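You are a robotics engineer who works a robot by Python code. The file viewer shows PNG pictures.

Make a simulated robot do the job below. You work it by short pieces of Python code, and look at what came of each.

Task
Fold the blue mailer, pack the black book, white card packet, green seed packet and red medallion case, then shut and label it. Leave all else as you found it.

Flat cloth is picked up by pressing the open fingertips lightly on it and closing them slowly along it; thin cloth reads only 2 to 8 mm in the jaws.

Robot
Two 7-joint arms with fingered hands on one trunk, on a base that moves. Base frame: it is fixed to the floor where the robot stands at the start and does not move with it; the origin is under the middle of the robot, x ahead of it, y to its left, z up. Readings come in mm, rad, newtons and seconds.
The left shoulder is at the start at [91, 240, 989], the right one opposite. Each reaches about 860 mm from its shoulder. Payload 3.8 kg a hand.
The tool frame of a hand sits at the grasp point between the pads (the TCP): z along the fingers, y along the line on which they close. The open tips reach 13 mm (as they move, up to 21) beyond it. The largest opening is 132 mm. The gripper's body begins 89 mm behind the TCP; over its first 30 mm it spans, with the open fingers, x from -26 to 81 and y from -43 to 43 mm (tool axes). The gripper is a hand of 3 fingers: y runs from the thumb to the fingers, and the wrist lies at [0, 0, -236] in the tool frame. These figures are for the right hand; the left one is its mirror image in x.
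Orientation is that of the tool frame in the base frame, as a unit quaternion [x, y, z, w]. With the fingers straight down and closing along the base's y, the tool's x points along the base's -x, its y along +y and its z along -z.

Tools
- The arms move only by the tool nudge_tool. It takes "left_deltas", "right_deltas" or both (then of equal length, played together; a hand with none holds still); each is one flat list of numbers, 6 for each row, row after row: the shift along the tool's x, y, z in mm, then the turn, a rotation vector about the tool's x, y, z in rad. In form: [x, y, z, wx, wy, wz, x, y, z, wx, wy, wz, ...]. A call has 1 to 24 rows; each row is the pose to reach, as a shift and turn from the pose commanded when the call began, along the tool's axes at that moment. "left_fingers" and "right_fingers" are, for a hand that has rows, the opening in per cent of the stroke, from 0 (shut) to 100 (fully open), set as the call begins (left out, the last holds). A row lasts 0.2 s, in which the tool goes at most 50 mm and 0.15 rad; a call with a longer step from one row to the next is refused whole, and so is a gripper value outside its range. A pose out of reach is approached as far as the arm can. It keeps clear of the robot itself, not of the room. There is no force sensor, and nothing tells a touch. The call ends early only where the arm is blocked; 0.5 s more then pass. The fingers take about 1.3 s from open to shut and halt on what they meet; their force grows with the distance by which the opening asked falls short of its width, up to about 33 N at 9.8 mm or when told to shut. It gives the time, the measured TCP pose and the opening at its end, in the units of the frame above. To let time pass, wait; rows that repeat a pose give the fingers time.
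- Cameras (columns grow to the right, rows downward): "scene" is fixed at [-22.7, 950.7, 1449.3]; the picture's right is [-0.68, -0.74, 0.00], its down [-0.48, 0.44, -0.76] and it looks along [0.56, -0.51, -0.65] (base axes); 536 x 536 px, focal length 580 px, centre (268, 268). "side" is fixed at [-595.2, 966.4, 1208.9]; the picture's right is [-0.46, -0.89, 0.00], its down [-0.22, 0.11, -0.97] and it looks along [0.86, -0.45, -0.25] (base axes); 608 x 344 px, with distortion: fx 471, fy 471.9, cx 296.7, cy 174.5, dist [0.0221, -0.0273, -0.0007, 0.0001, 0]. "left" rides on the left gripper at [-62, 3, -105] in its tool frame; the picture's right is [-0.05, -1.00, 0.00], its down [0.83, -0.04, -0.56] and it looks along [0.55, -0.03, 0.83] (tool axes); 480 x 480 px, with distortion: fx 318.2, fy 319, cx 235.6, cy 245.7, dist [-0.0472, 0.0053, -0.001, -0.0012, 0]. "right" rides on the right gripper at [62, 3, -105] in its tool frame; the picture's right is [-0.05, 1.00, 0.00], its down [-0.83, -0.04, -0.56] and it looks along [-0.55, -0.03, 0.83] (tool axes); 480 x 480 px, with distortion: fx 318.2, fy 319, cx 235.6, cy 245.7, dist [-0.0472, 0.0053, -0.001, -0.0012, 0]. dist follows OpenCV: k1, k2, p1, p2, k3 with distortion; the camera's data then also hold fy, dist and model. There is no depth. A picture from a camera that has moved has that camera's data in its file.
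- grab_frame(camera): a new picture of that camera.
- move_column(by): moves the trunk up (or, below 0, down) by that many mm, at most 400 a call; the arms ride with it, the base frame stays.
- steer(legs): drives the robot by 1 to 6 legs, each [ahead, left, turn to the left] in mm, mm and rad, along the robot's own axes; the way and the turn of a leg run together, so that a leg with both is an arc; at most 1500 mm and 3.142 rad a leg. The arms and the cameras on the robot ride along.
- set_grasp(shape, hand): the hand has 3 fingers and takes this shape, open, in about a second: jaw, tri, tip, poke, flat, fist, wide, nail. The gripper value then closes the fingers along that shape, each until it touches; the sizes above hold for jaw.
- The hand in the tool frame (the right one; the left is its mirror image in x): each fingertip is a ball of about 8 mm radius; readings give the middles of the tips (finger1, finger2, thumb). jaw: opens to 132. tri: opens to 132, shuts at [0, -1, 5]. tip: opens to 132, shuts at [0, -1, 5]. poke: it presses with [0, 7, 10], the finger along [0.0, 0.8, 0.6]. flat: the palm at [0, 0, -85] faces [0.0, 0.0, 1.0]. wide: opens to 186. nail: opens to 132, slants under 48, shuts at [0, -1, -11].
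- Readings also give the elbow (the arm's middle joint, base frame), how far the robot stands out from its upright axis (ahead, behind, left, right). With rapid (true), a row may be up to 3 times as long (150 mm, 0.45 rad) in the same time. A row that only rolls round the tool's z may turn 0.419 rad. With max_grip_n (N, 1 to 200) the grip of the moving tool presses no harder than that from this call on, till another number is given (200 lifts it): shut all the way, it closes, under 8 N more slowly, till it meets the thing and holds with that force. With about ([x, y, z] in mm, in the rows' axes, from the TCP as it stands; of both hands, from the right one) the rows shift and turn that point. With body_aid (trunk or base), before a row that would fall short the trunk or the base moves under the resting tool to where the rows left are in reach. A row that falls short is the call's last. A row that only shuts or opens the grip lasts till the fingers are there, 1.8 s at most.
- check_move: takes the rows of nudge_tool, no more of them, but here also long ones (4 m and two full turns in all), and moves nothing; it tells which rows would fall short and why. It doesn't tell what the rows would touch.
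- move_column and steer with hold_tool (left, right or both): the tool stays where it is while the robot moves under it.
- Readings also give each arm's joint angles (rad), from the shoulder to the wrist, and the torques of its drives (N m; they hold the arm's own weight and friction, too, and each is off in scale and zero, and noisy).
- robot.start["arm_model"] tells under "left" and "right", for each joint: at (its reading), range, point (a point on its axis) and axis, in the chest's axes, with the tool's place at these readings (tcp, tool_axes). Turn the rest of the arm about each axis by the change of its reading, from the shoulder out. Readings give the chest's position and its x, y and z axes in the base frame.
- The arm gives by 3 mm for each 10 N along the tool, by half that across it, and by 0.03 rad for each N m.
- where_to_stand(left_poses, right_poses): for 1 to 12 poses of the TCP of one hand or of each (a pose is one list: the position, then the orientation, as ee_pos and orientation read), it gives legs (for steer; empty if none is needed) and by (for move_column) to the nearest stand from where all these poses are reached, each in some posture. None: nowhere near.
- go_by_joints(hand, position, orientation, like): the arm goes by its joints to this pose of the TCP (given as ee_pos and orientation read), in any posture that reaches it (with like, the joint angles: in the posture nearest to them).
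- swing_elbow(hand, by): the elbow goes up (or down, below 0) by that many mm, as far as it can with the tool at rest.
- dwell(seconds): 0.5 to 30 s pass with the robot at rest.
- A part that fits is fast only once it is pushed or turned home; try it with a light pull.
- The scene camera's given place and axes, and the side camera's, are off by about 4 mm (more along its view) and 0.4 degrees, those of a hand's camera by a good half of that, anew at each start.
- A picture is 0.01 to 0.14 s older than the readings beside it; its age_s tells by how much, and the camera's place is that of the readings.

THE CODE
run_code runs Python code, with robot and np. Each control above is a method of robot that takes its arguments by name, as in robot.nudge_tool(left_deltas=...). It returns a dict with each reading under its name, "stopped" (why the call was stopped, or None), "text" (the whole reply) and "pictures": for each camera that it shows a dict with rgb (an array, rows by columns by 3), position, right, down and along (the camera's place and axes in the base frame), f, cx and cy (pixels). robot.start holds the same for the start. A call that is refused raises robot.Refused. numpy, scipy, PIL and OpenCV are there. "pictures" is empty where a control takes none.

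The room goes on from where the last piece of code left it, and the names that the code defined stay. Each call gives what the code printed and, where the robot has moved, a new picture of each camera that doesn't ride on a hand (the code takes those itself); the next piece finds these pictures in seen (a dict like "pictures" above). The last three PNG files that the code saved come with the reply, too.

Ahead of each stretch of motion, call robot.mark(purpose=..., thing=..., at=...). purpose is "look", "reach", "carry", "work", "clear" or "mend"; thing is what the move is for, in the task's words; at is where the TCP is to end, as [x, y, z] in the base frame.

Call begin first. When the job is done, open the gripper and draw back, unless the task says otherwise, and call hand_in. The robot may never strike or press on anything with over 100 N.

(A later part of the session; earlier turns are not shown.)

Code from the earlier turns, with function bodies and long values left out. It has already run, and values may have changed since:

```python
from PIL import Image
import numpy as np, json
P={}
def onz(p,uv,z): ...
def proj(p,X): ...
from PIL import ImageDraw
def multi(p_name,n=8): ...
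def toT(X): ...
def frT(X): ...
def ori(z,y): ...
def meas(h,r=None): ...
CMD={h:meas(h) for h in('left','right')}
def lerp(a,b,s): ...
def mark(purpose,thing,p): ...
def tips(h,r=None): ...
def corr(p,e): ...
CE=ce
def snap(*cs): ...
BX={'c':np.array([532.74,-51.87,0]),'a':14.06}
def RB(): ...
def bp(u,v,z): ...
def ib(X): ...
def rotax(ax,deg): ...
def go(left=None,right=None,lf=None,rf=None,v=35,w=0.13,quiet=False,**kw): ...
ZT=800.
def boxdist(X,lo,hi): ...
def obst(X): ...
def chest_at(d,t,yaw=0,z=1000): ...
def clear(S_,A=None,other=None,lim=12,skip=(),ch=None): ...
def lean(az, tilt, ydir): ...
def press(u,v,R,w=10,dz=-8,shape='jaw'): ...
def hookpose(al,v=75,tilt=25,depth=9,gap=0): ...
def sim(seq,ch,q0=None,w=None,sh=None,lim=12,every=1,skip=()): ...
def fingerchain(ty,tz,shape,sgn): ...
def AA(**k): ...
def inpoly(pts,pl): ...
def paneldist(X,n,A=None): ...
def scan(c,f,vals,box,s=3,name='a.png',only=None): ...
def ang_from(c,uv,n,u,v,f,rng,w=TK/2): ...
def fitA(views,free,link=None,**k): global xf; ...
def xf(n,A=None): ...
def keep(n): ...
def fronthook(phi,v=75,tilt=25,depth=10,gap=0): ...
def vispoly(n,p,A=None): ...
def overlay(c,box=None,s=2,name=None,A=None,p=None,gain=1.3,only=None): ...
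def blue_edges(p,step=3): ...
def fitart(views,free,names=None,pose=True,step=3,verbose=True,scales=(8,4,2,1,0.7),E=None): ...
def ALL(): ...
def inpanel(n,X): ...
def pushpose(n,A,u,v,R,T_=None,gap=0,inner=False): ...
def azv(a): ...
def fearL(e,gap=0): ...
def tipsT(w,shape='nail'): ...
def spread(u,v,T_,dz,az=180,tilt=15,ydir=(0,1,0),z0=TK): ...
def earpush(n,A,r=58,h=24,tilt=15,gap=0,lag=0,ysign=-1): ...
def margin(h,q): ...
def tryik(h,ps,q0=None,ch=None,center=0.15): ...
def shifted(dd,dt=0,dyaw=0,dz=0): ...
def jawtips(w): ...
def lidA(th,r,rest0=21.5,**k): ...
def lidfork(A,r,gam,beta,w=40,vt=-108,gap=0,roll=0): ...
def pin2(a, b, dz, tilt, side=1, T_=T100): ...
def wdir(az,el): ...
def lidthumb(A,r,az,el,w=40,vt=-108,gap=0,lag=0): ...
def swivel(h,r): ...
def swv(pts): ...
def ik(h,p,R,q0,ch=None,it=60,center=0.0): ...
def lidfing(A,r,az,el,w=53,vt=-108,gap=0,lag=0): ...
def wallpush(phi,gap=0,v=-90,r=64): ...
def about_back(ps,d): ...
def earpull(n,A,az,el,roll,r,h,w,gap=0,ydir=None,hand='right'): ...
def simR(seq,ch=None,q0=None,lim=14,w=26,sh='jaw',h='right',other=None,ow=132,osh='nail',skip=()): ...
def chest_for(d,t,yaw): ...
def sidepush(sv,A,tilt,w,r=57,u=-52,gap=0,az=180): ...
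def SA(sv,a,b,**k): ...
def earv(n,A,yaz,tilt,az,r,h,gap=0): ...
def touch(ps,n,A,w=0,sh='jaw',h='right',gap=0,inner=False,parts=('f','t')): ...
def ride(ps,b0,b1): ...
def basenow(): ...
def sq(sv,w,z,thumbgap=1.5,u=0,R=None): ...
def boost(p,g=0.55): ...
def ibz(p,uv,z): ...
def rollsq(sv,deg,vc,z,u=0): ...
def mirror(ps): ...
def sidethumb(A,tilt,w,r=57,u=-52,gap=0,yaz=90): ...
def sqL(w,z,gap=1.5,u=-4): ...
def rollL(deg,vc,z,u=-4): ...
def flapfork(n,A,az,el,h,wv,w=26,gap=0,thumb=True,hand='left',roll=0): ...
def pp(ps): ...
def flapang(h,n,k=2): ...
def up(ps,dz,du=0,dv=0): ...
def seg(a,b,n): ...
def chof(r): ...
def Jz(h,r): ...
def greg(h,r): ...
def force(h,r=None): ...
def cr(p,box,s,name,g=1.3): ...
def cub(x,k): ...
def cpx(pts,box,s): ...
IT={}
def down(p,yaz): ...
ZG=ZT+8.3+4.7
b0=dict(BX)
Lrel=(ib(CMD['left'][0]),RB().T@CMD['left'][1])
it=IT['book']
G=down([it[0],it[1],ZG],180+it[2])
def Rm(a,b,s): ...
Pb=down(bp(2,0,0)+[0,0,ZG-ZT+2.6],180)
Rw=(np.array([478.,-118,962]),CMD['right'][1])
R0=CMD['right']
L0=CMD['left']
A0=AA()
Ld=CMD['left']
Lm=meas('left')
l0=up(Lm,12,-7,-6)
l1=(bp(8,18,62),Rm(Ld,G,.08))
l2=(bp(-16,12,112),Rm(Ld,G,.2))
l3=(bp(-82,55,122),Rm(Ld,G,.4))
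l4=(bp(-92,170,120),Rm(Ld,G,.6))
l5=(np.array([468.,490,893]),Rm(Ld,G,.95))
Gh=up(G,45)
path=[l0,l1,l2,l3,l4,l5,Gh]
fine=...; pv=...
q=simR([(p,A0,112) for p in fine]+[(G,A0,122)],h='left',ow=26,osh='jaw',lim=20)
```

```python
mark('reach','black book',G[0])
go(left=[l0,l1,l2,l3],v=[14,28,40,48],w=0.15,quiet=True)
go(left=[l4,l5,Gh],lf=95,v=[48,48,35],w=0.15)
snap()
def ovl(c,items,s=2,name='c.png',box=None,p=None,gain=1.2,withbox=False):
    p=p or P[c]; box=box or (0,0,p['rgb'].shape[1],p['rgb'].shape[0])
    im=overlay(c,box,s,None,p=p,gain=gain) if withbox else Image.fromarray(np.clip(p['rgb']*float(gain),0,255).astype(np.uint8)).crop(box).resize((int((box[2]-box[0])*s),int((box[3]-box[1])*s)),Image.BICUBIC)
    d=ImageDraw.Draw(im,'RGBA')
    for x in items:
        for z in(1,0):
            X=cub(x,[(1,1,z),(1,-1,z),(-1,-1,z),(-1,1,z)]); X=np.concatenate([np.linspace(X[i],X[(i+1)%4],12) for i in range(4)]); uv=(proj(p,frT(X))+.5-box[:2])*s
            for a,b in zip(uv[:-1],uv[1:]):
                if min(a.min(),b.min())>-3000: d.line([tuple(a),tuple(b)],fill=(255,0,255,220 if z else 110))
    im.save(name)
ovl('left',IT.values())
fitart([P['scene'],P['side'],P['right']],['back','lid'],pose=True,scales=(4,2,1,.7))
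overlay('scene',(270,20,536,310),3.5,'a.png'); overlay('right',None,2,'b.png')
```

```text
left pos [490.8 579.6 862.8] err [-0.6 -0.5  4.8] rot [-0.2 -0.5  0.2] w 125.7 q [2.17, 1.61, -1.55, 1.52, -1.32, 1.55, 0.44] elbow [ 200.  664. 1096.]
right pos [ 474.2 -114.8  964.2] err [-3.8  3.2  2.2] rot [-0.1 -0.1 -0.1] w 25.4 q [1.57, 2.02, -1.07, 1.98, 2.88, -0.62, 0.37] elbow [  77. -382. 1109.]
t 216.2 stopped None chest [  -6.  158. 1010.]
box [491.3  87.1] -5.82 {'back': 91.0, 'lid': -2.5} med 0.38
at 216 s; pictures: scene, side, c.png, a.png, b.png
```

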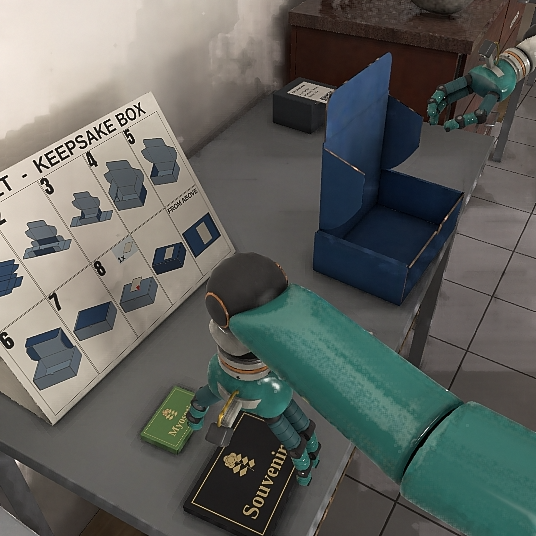

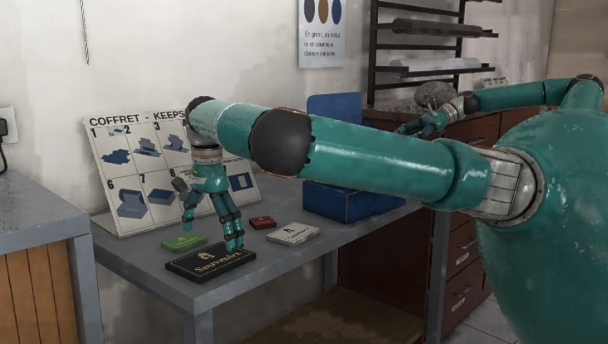

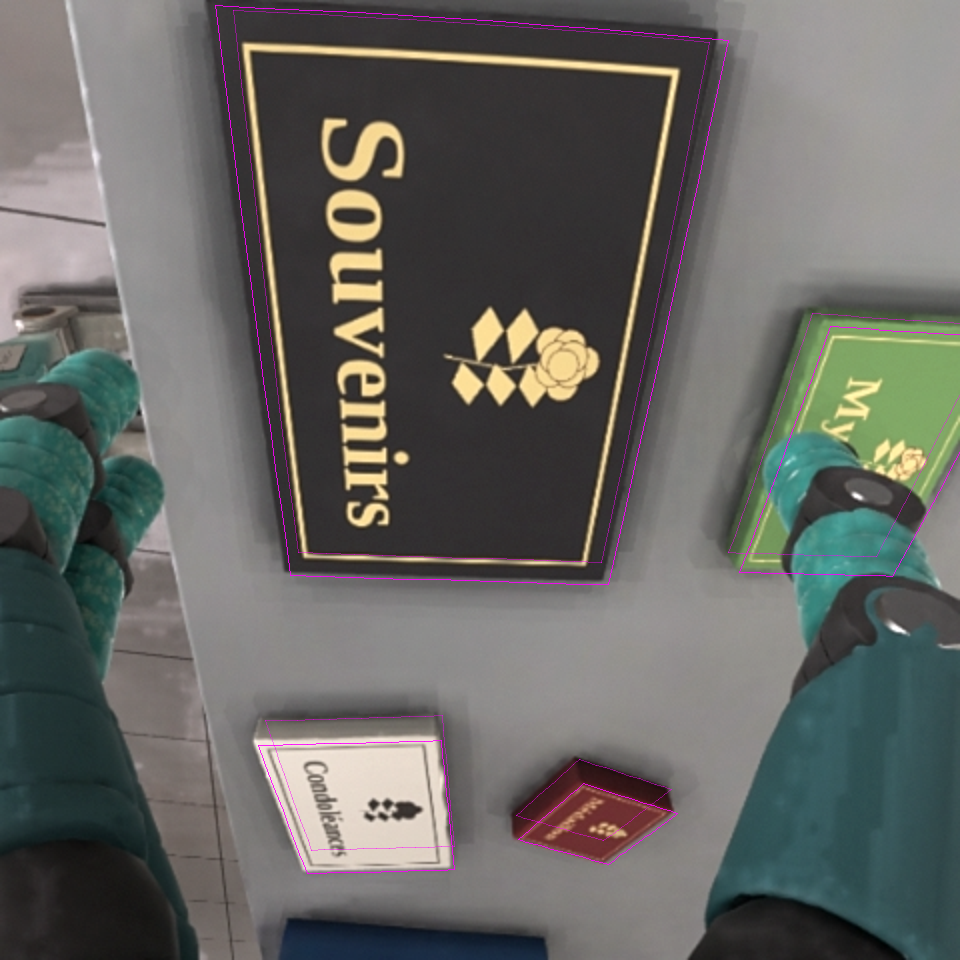

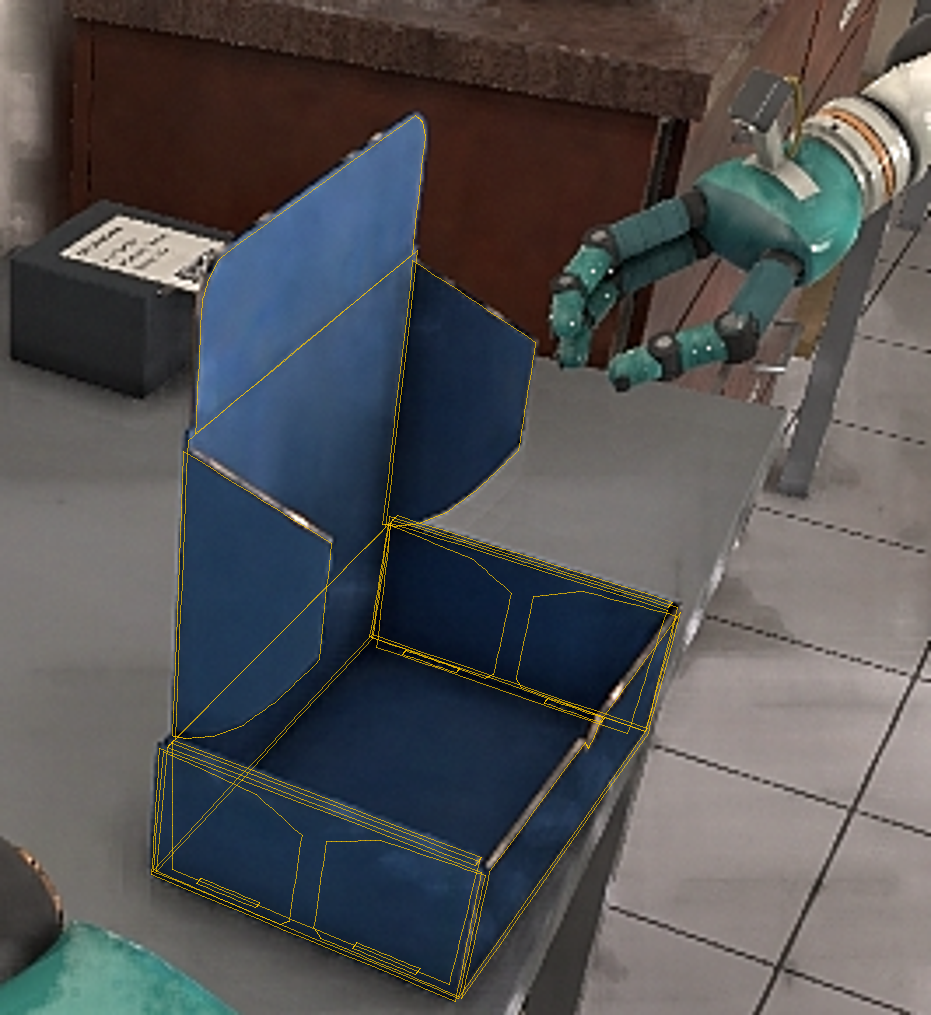

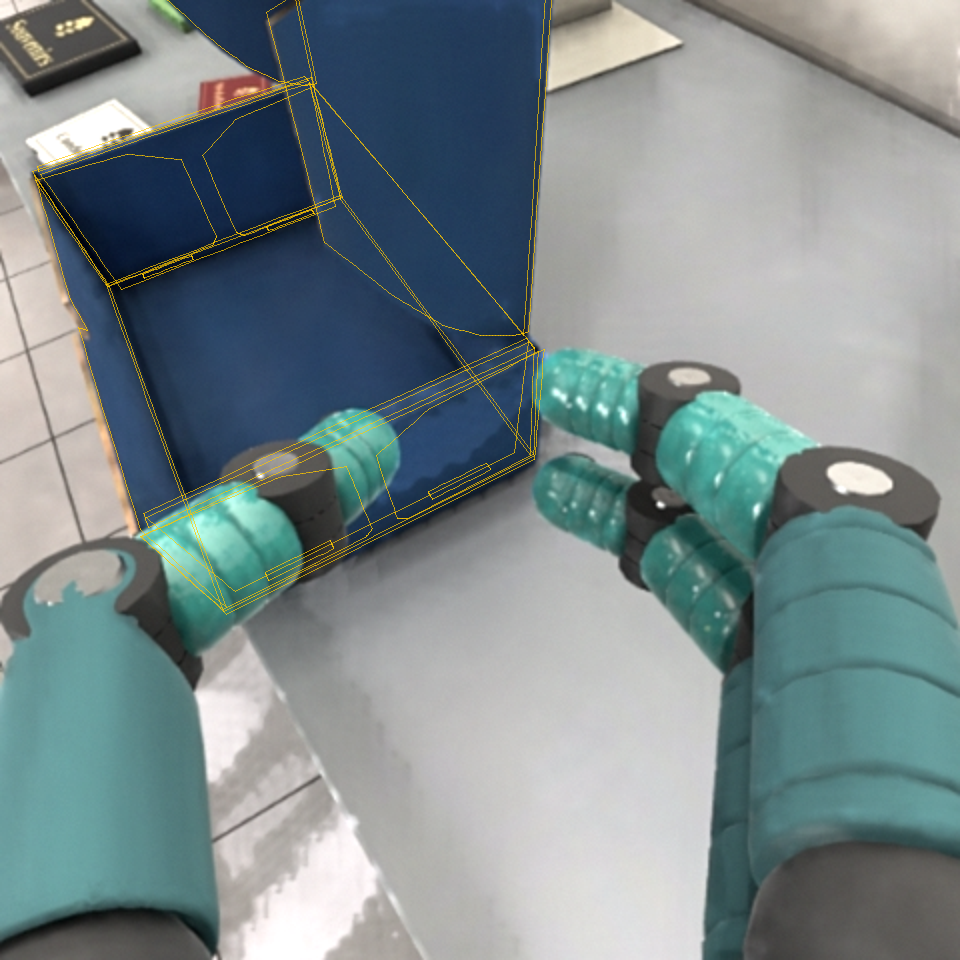

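```python
IT['book'][:2]=[490,581]; it=IT['book']
G=down([it[0]+0.5,it[1]+.5,ZG-4.5],180+it[2])
go(left=[up(G,8),G],v=[19,8],quiet=True)
print(tips('left').round(1),force('left').round(1))
go(left=[G],lf=0,max_grip_n=20)
print(tips('left').round(1),force('left').round(1))
snap(); ovl('left',IT.values()); cr(P['scene'],(130,376,340,536),5,'a.png')
```

```text
[[417.9 588.5 807.2]
 [420.2 564.5 808.1]
 [563.  583.8 809.7]] [-0.6 -0.   1.6]
left pos [489.8 580.4 813.8] err [-0.7 -1.1  5.3] rot [-0.2 -0.3  0.2] w 108.7 q [2.15, 1.6, -1.66, 1.54, -1.32, 1.42, 0.44] elbow [ 205.  664. 1084.]
right pos [ 473.9 -114.8  964.2] err [-4.1  3.2  2.2] rot [-0.1 -0.1 -0.1] w 25.4 q [1.57, 2.03, -1.07, 1.98, 2.88, -0.62, 0.38] elbow [  75. -382. 1104.]
t 218.3 stopped None chest [  -6.  161. 1006.]
[[426.4 588.4 808.2]
 [430.3 565.2 808.2]
 [552.  584.5 810. ]] [-1.7 -0.5  2. ]
at 218 s; pictures: scene, side, c.png, a.png
```

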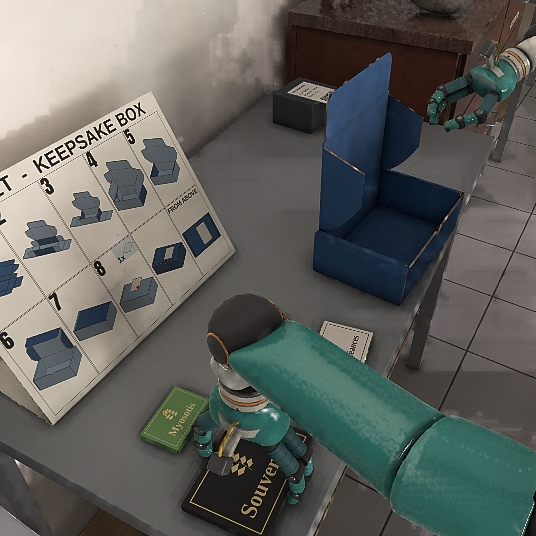

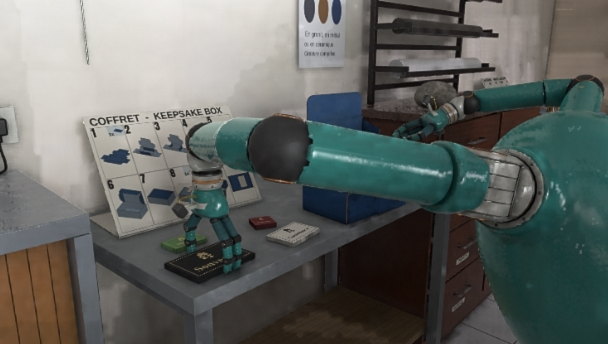

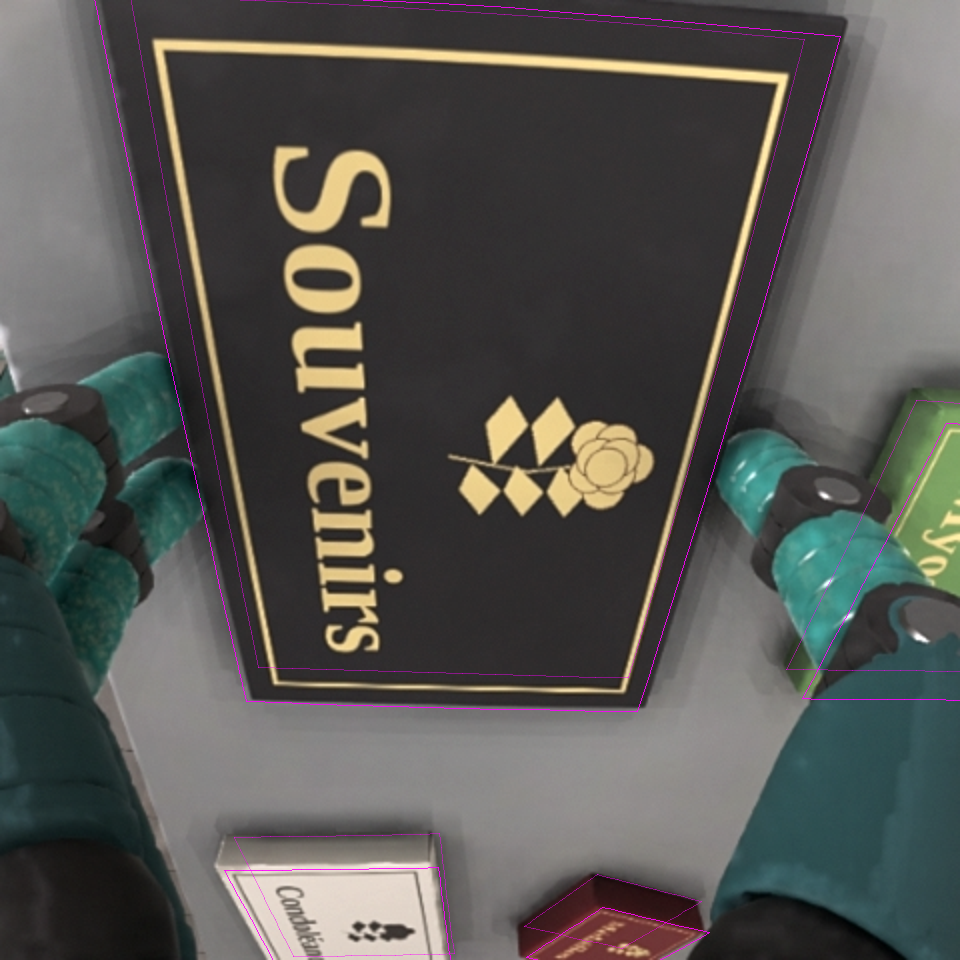

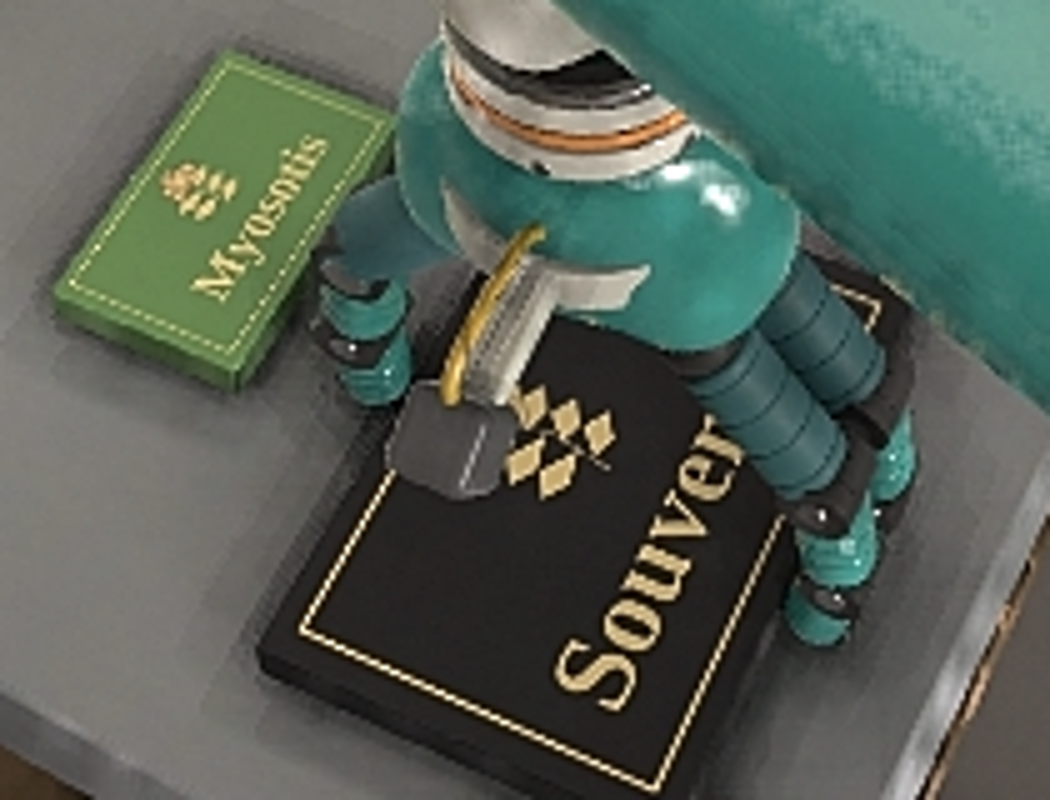

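```python
r=robot.grab_frame(camera='left'); print({k:v for k,v in r.items() if k.startswith('left')})
PL=corr(multi('left',4),CE['left'])
a=cr(PL,(0,150,130,310),4,'a.png',1.8); b=cr(PL,(330,170,460,330),4,'b.png',1.8)
im=Image.new('RGB',(1040,640)); im.paste(a,(0,0)); im.paste(b,(520,0)); 
d=ImageDraw.Draw(im)
for k,X in enumerate(tips('left')):
    uv=proj(PL,frT(X))[0]+.5; rr=8*318/np.linalg.norm(frT(X)-PL['position'])*4; c=(uv-[0,150])*4 if k<2 else (uv-[330,170])*4+[520,0]; d.ellipse([c[0]-rr,c[1]-rr,c[0]+rr,c[1]+rr],outline=(255,255,0))
im.save('c.png')
print(toT(onz(PL,np.array([(100,0),(251,698),(646,707),(847,19)])/2-.5,811.6)).round(1))
```

```text
{}
[[434.8 651.  811.6]
 [443.5 505.6 811.6]
 [547.7 511.9 811.6]
 [537.8 660.2 811.6]]
at 218 s; pictures: a.png, b.png, c.png
```

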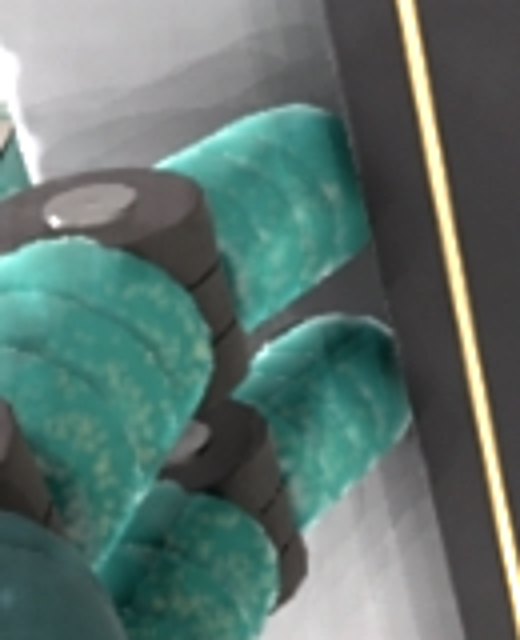

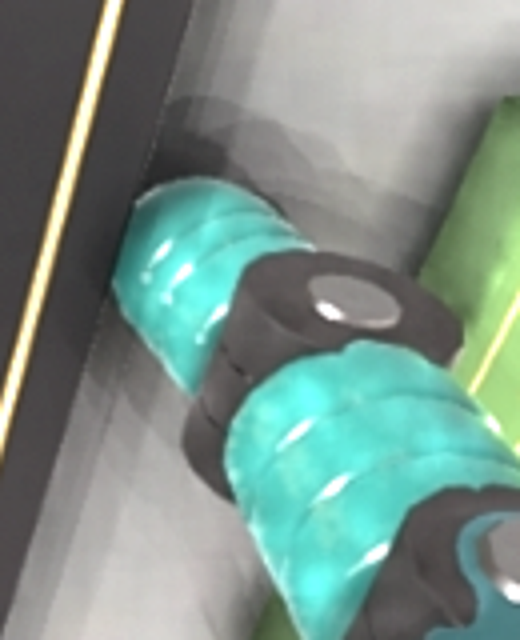

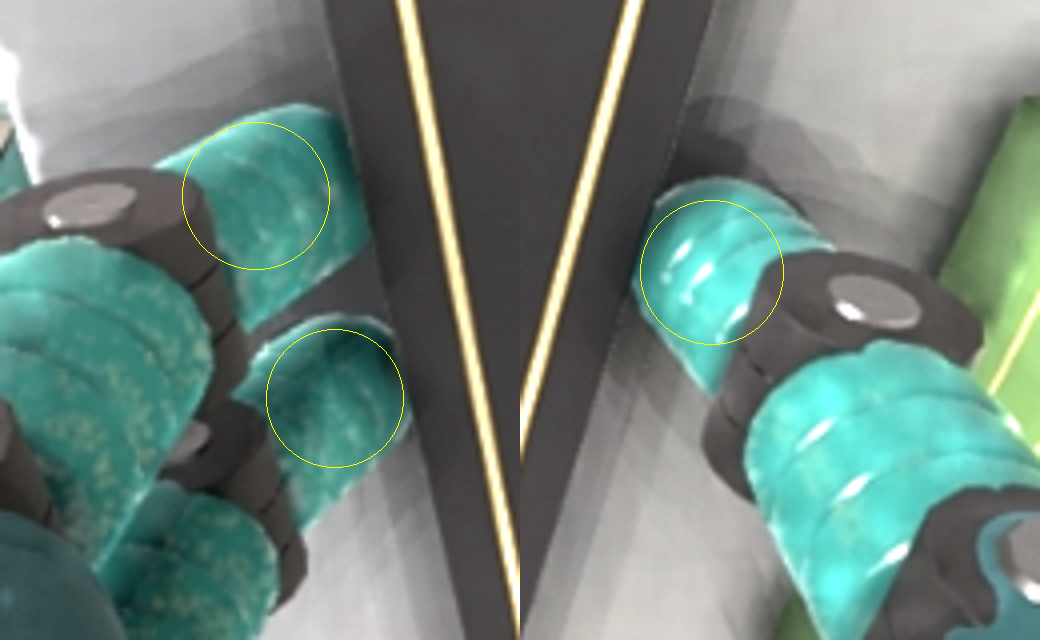

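```python
Pb=down(bp(0,0,ZG-ZT+2.6),180+BX['a'])
mark('carry','black book',Pb[0])
c1=(G[0]+[-6,-22,50],G[1])
go(left=[up(G,10),c1],v=[10,24])
print(tips('left').round(1),force('left').round(1))
snap(); x=np.r_[IT['book'],ZT]; x[[0,1,6]]+=meas('left')[0]-[489.8,580.4,813.8]; ovl('left',[x]); cr(P['side'],(140,170,320,300),6,'a.png')
```

```text
left pos [484.1 557.  866.1] err [-0.4 -2.5  7.6] rot [-0.2 -0.5  0.2] w 76.5 q [2.24, 1.6, -1.59, 1.58, -1.31, 1.55, 0.51] elbow [ 205.  658. 1097.]
right pos [ 474.2 -114.8  964.2] err [-3.8  3.2  2.2] rot [-0.1 -0.1 -0.1] w 25.4 q [1.57, 2.03, -1.07, 1.98, 2.88, -0.62, 0.38] elbow [  75. -382. 1104.]
t 219.6 stopped None chest [  -5.  161. 1006.]
[[445.8 566.9 860.6]
 [444.7 542.7 859.7]
 [518.9 559.5 862.2]] [-0.1 -0.2  0.6]
at 220 s; pictures: scene, side, c.png, a.png
```

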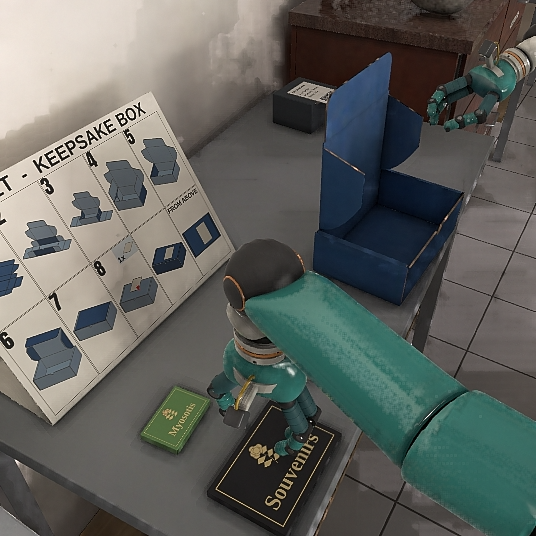

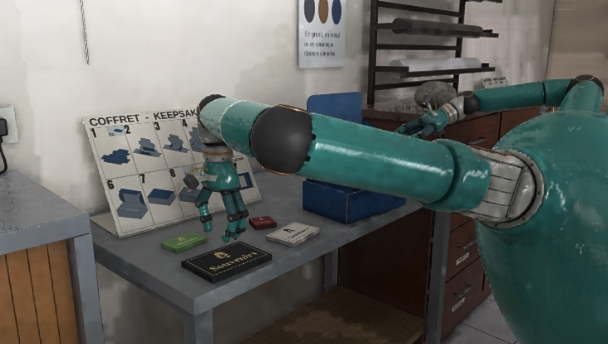

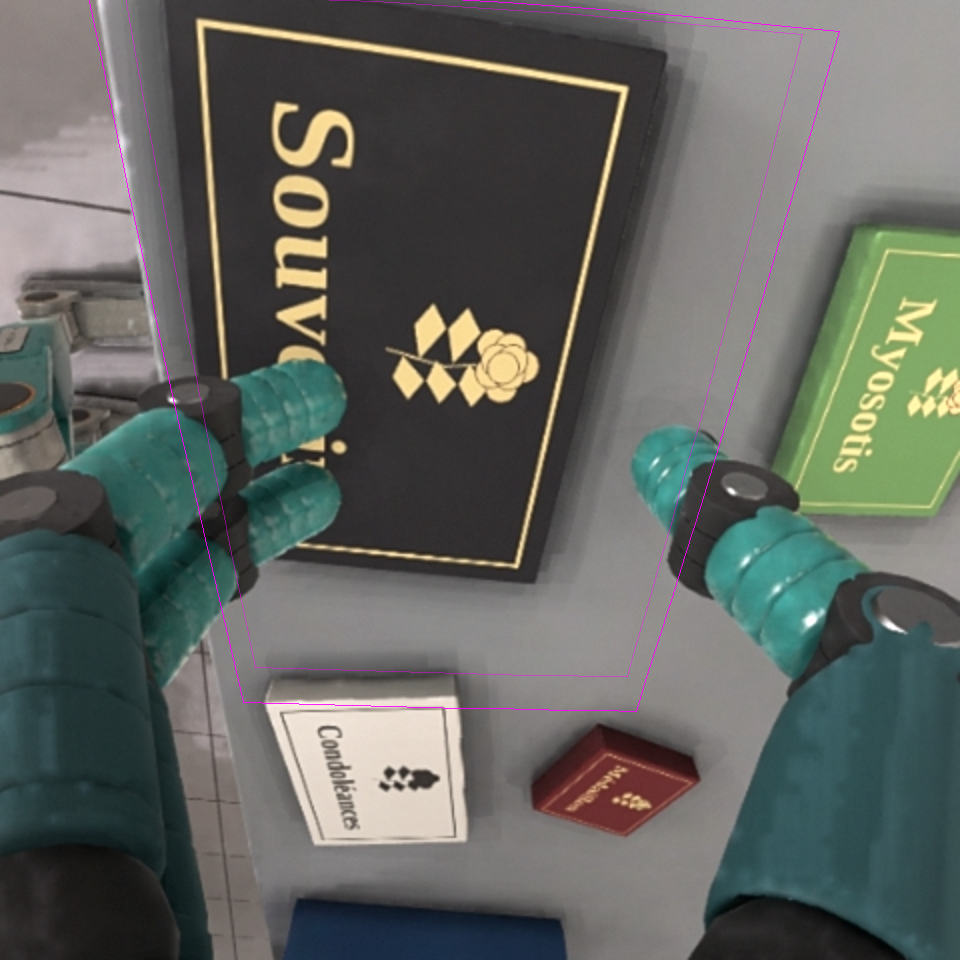

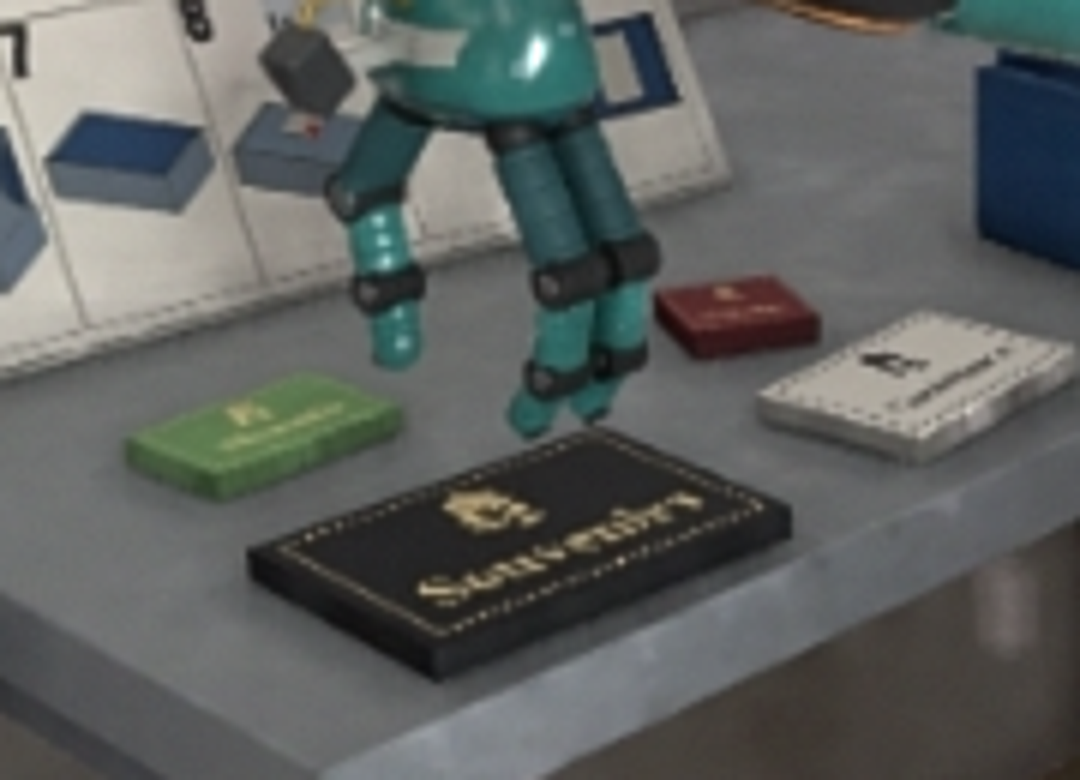

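```python
PL=corr(multi('left',3),CE['left']); PS=corr(multi('scene',4),CE['scene'])
print(toT(onz(PL,np.array([(667,52),(535,583),(164,0),(196,372),(285,560)])/2-.5,811.6)).round(1))
cr(PS,(190,386,360,536),6,'a.png')
a=cr(PL,(60,160,200,300),5,'b.png',1.5); b=cr(PL,(290,190,430,330),5,'b.png',1.5)
im=Image.new('RGB',(1400,700)); im.paste(a,(0,0)); im.paste(b,(700,0)); im.save('b.png')
r=robot.grab_frame(camera='side'); print(r['text'][:1500])
```

```text
[[522.2 632.1 811.6]
 [518.1 483.4 811.6]
 [418.6 630.1 811.6]
 [415.5 548.7 811.6]
 [435.7 485.4 811.6]]
taken
at 222 s; pictures: a.png, b.png
```

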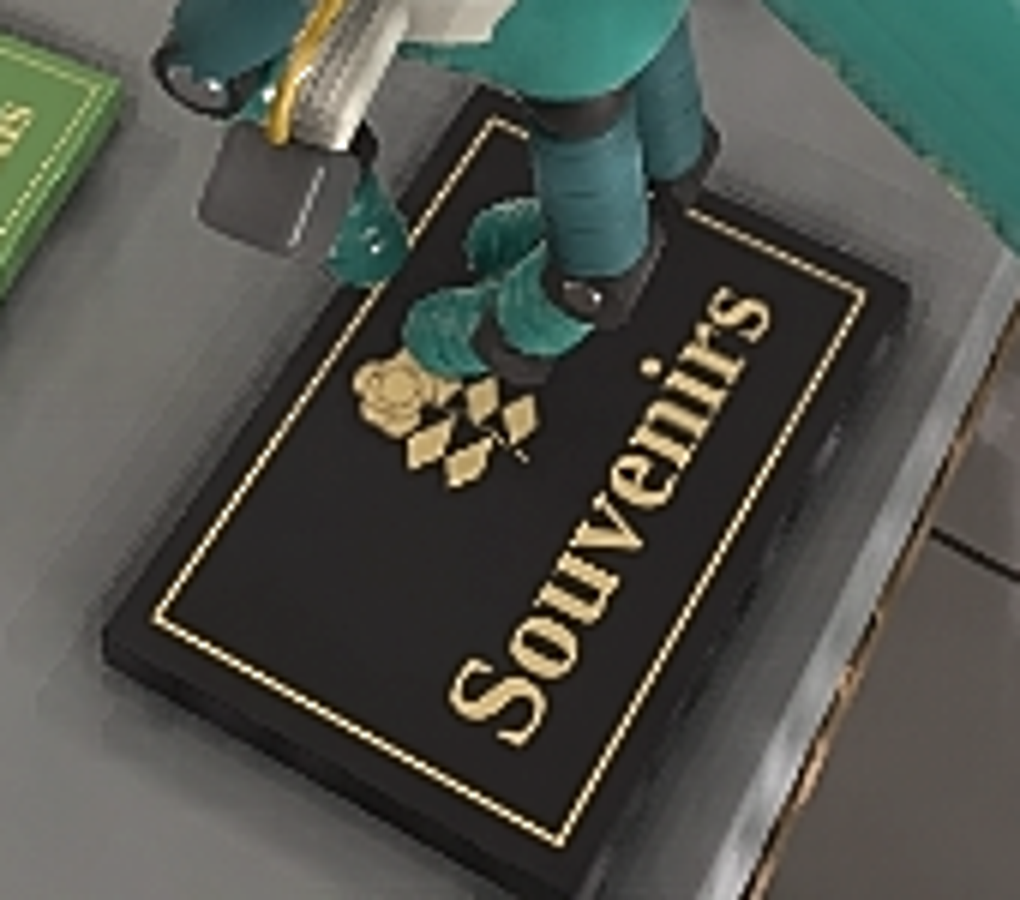

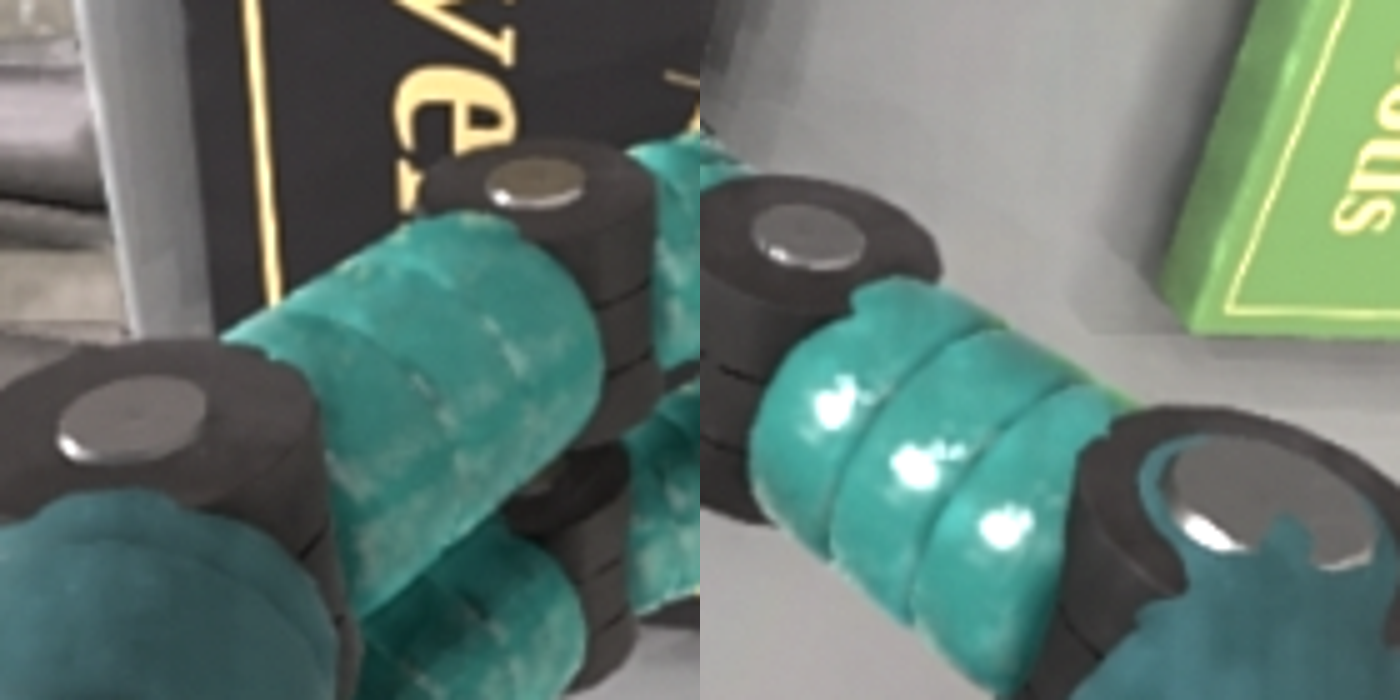

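```python
print(toT(onz(PL,np.array([(60+75/5,160),(60+133/5,160+335/5),(60+62/5,160),(60+120/5,160+335/5)])-.5,800)).round(1))
IT['book'][:3]=[468.3,559.3,-1.7]; it=IT['book']
def grip_pose(c,yaw,z,pitch=1.3): return (np.array([c[0],c[1],z],float),rotax(azv(yaw+90),pitch)@ori([0,0,-1],azv(180+yaw)))
G=grip_pose(it[:2]+[2,2.],it[2],ZG-5); print((jawtips(116)@G[1].T).round(1))
mark('mend','black book',G[0])
Gh=up(G,24)
go(left=[lerp(CMD['left'],Gh,.25),lerp(CMD['left'],Gh,.45),lerp(CMD['left'],Gh,.6),lerp(CMD['left'],Gh,.75),lerp(CMD['left'],Gh,.9),Gh],lf=88,max_grip_n=10)
print(tips('left').round(1))
snap(); ovl('left',[IT['book']])
```

```text
[[400.1 557.6 800. ]
 [400.2 514.9 800. ]
 [398.7 557.5 800. ]
 [398.6 514.7 800. ]]
[[-66.4 -10.   -3.3]
 [-65.7  14.   -3.3]
 [ 66.9  -2.   -5.5]]
left pos [470.8 560.  837.8] err [ 0.5 -1.3  5.8] rot [-0.4 -0.3  0.4] w 115.2 q [2.18, 1.63, -1.6, 1.63, -1.31, 1.5, 0.43] elbow [ 196.  669. 1089.]
right pos [ 474.2 -114.8  964.2] err [-3.8  3.2  2.2] rot [-0.1 -0.1 -0.1] w 25.4 q [1.57, 2.03, -1.07, 1.98, 2.88, -0.62, 0.38] elbow [  75. -382. 1104.]
t 223.4 stopped None chest [  -5.  161. 1006.]
[[406.2 573.5 834.1]
 [404.5 549.3 834. ]
 [537.9 557.9 832.2]]
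at 223 s; pictures: scene, side, c.png
```

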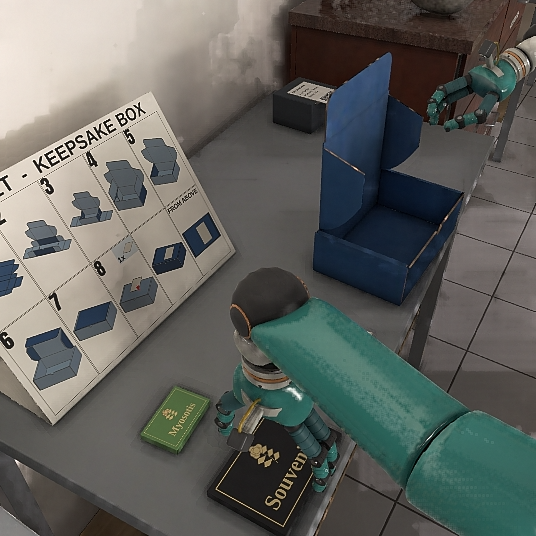

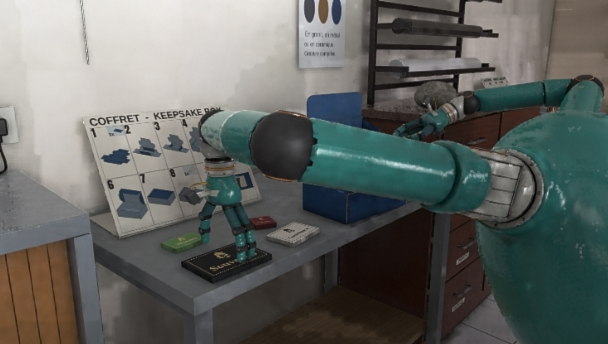

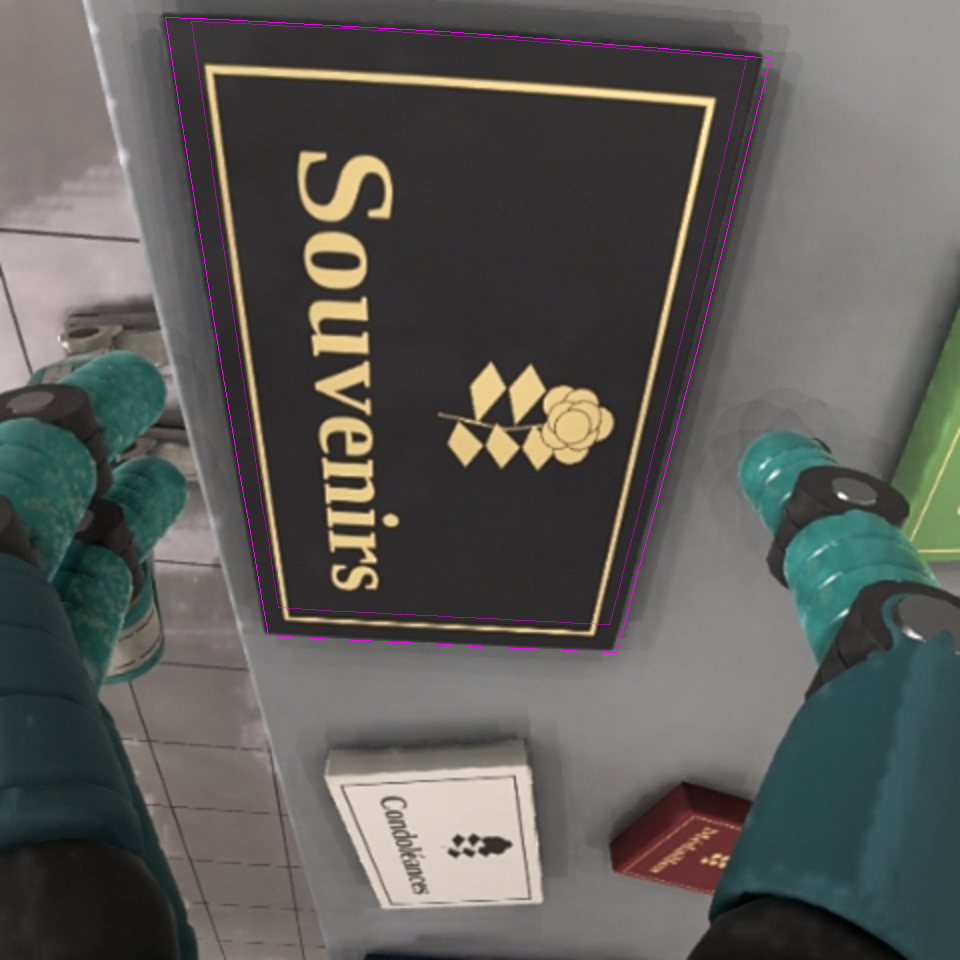

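```python
G=grip_pose(it[:2]+[0.5,2.],it[2],804.0,0.85)
go(left=[up(G,8),G],v=[11,5],quiet=True)
print(tips('left').round(1),force('left').round(1))
go(left=[G,G],lf=0,max_grip_n=10)
print(tips('left').round(1),force('left').round(1))
def tipview(name='b.png',h='left'):
    PL=corr(multi(h,3),CE[h]); T_=tips(h); uv=proj(PL,frT(T_))+.5; im=Image.new('RGB',(1200,700))
    for j,c in enumerate(((uv[0]+uv[1])/2,uv[2])):
        b=(int(c[0]-50),int(c[1]-58),int(c[0]+50),int(c[1]+58)); a=cr(PL,b,6,name,1.6); d=ImageDraw.Draw(a)
        for X,u in zip(T_,uv):
            rr=8*318/np.linalg.norm(frT(X)-PL['position'])*6; cc=(u-b[:2])*6; d.ellipse([cc[0]-rr,cc[1]-rr,cc[0]+rr,cc[1]+rr],outline=(255,255,0))
        im.paste(a,(600*j,0))
    im.save(name); return PL
snap(); ovl('left',[IT['book']]); PL=tipview()
```

```text
[[403.7 573.8 807.9]
 [402.6 549.2 807.8]
 [536.  556.8 807.8]] [ 0.7 -0.3  6.2]
left pos [468.4 559.  813. ] err [-0.4 -2.3  9. ] rot [-0.2 -0.4 -0.2] w 106.9 q [2.12, 1.63, -1.62, 1.66, -1.34, 1.42, 0.44] elbow [ 198.  670. 1088.]
right pos [ 474.9 -115.2  964.3] err [-3.1  2.8  2.3] rot [ 0.  -0.2 -0.1] w 25.4 q [1.57, 2.02, -1.08, 1.98, 2.88, -0.61, 0.36] elbow [  74. -383. 1110.]
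t 225.6 stopped None chest [  -8.  159. 1011.]
[[406.5 572.9 807.4]
 [407.7 548.9 808.9]
 [533.1 556.3 809.2]] [-1.4 -0.8  7.5]
at 226 s; pictures: scene, side, c.png, b.png
```

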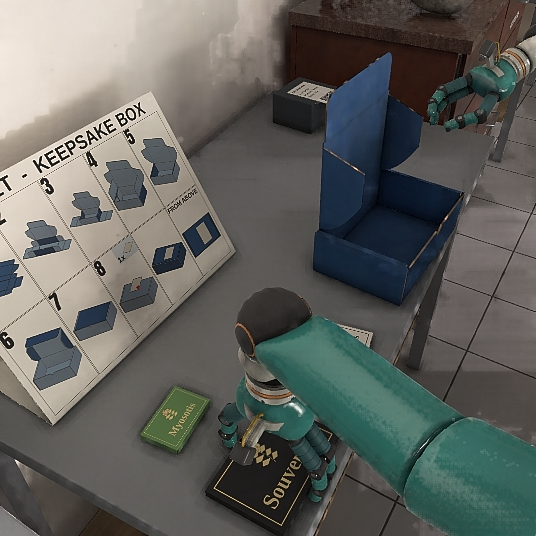

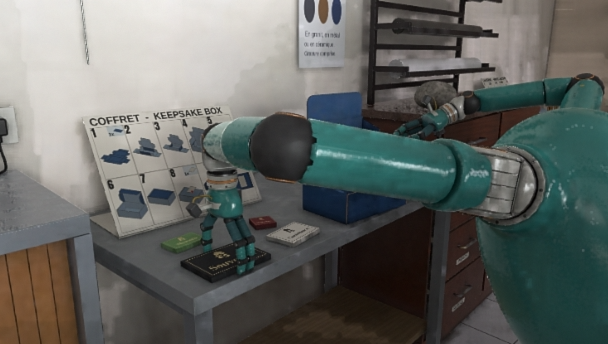

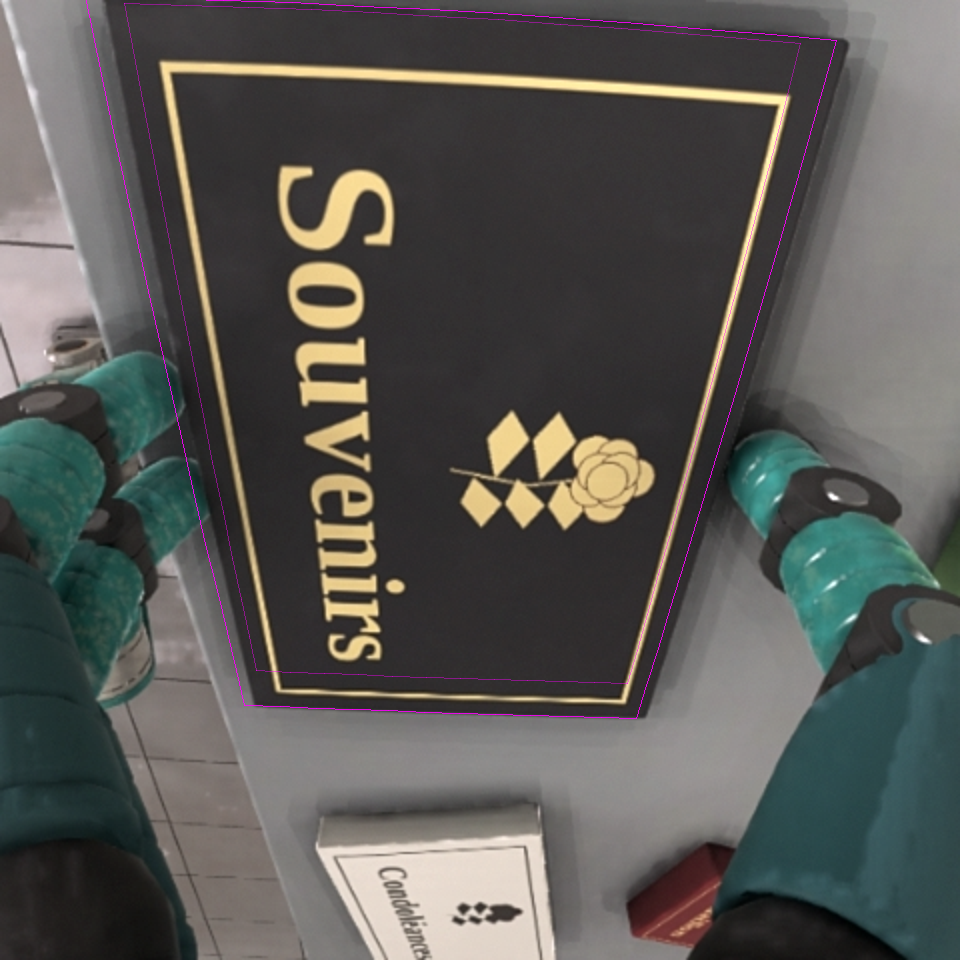

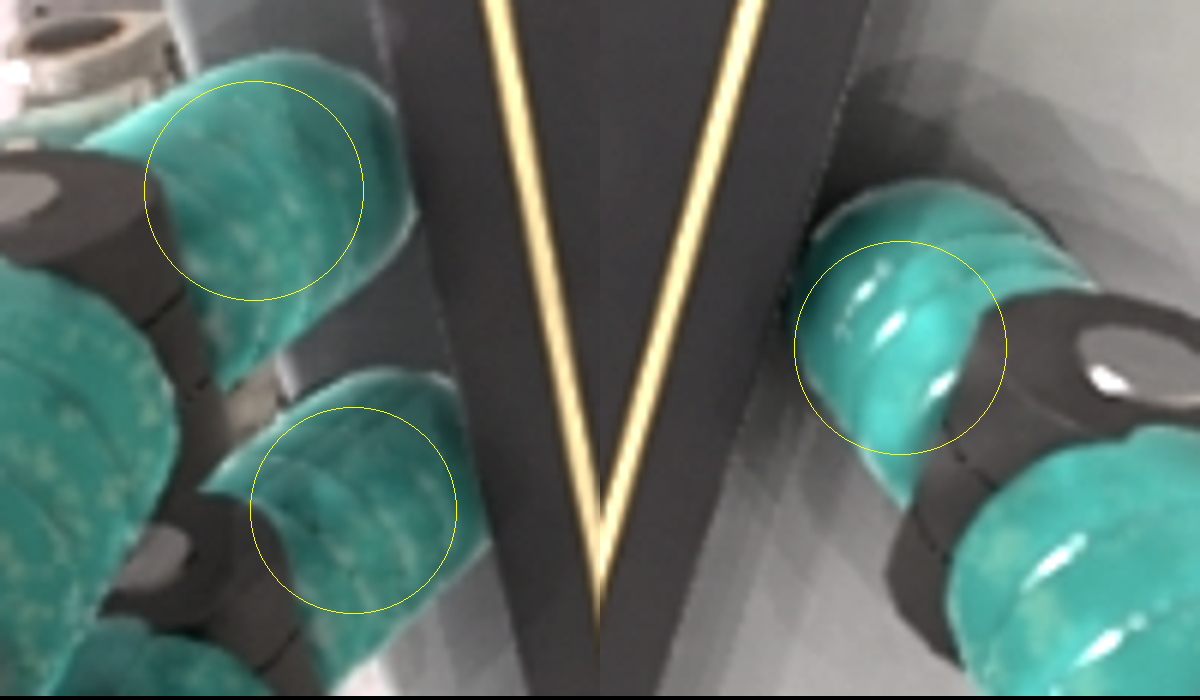

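```python
go(left=[up(G,1.5),up(G,2.8),up(G,2.8)])
print(tips('left').round(1),force('left').round(1))
PL=tipview()
```

```text
left pos [469.8 559.3 812.8] err [ 1. -2.  6.] rot [-0.1 -0.3 -0.2] w 100.7 q [2.12, 1.62, -1.62, 1.66, -1.34, 1.42, 0.44] elbow [ 198.  668. 1089.]
right pos [ 475.1 -115.2  964.3] err [-2.9  2.8  2.3] rot [ 0.  -0.2 -0.1] w 25.4 q [1.57, 2.02, -1.08, 1.98, 2.88, -0.62, 0.36] elbow [  74. -383. 1110.]
t 226.3 stopped None chest [  -7.  159. 1011.]
[[412.1 573.3 808.3]
 [411.5 549.2 808.8]
 [529.6 557.1 808.7]] [-0.1 -0.3  6.4]
at 226 s; pictures: scene, side, b.png
```

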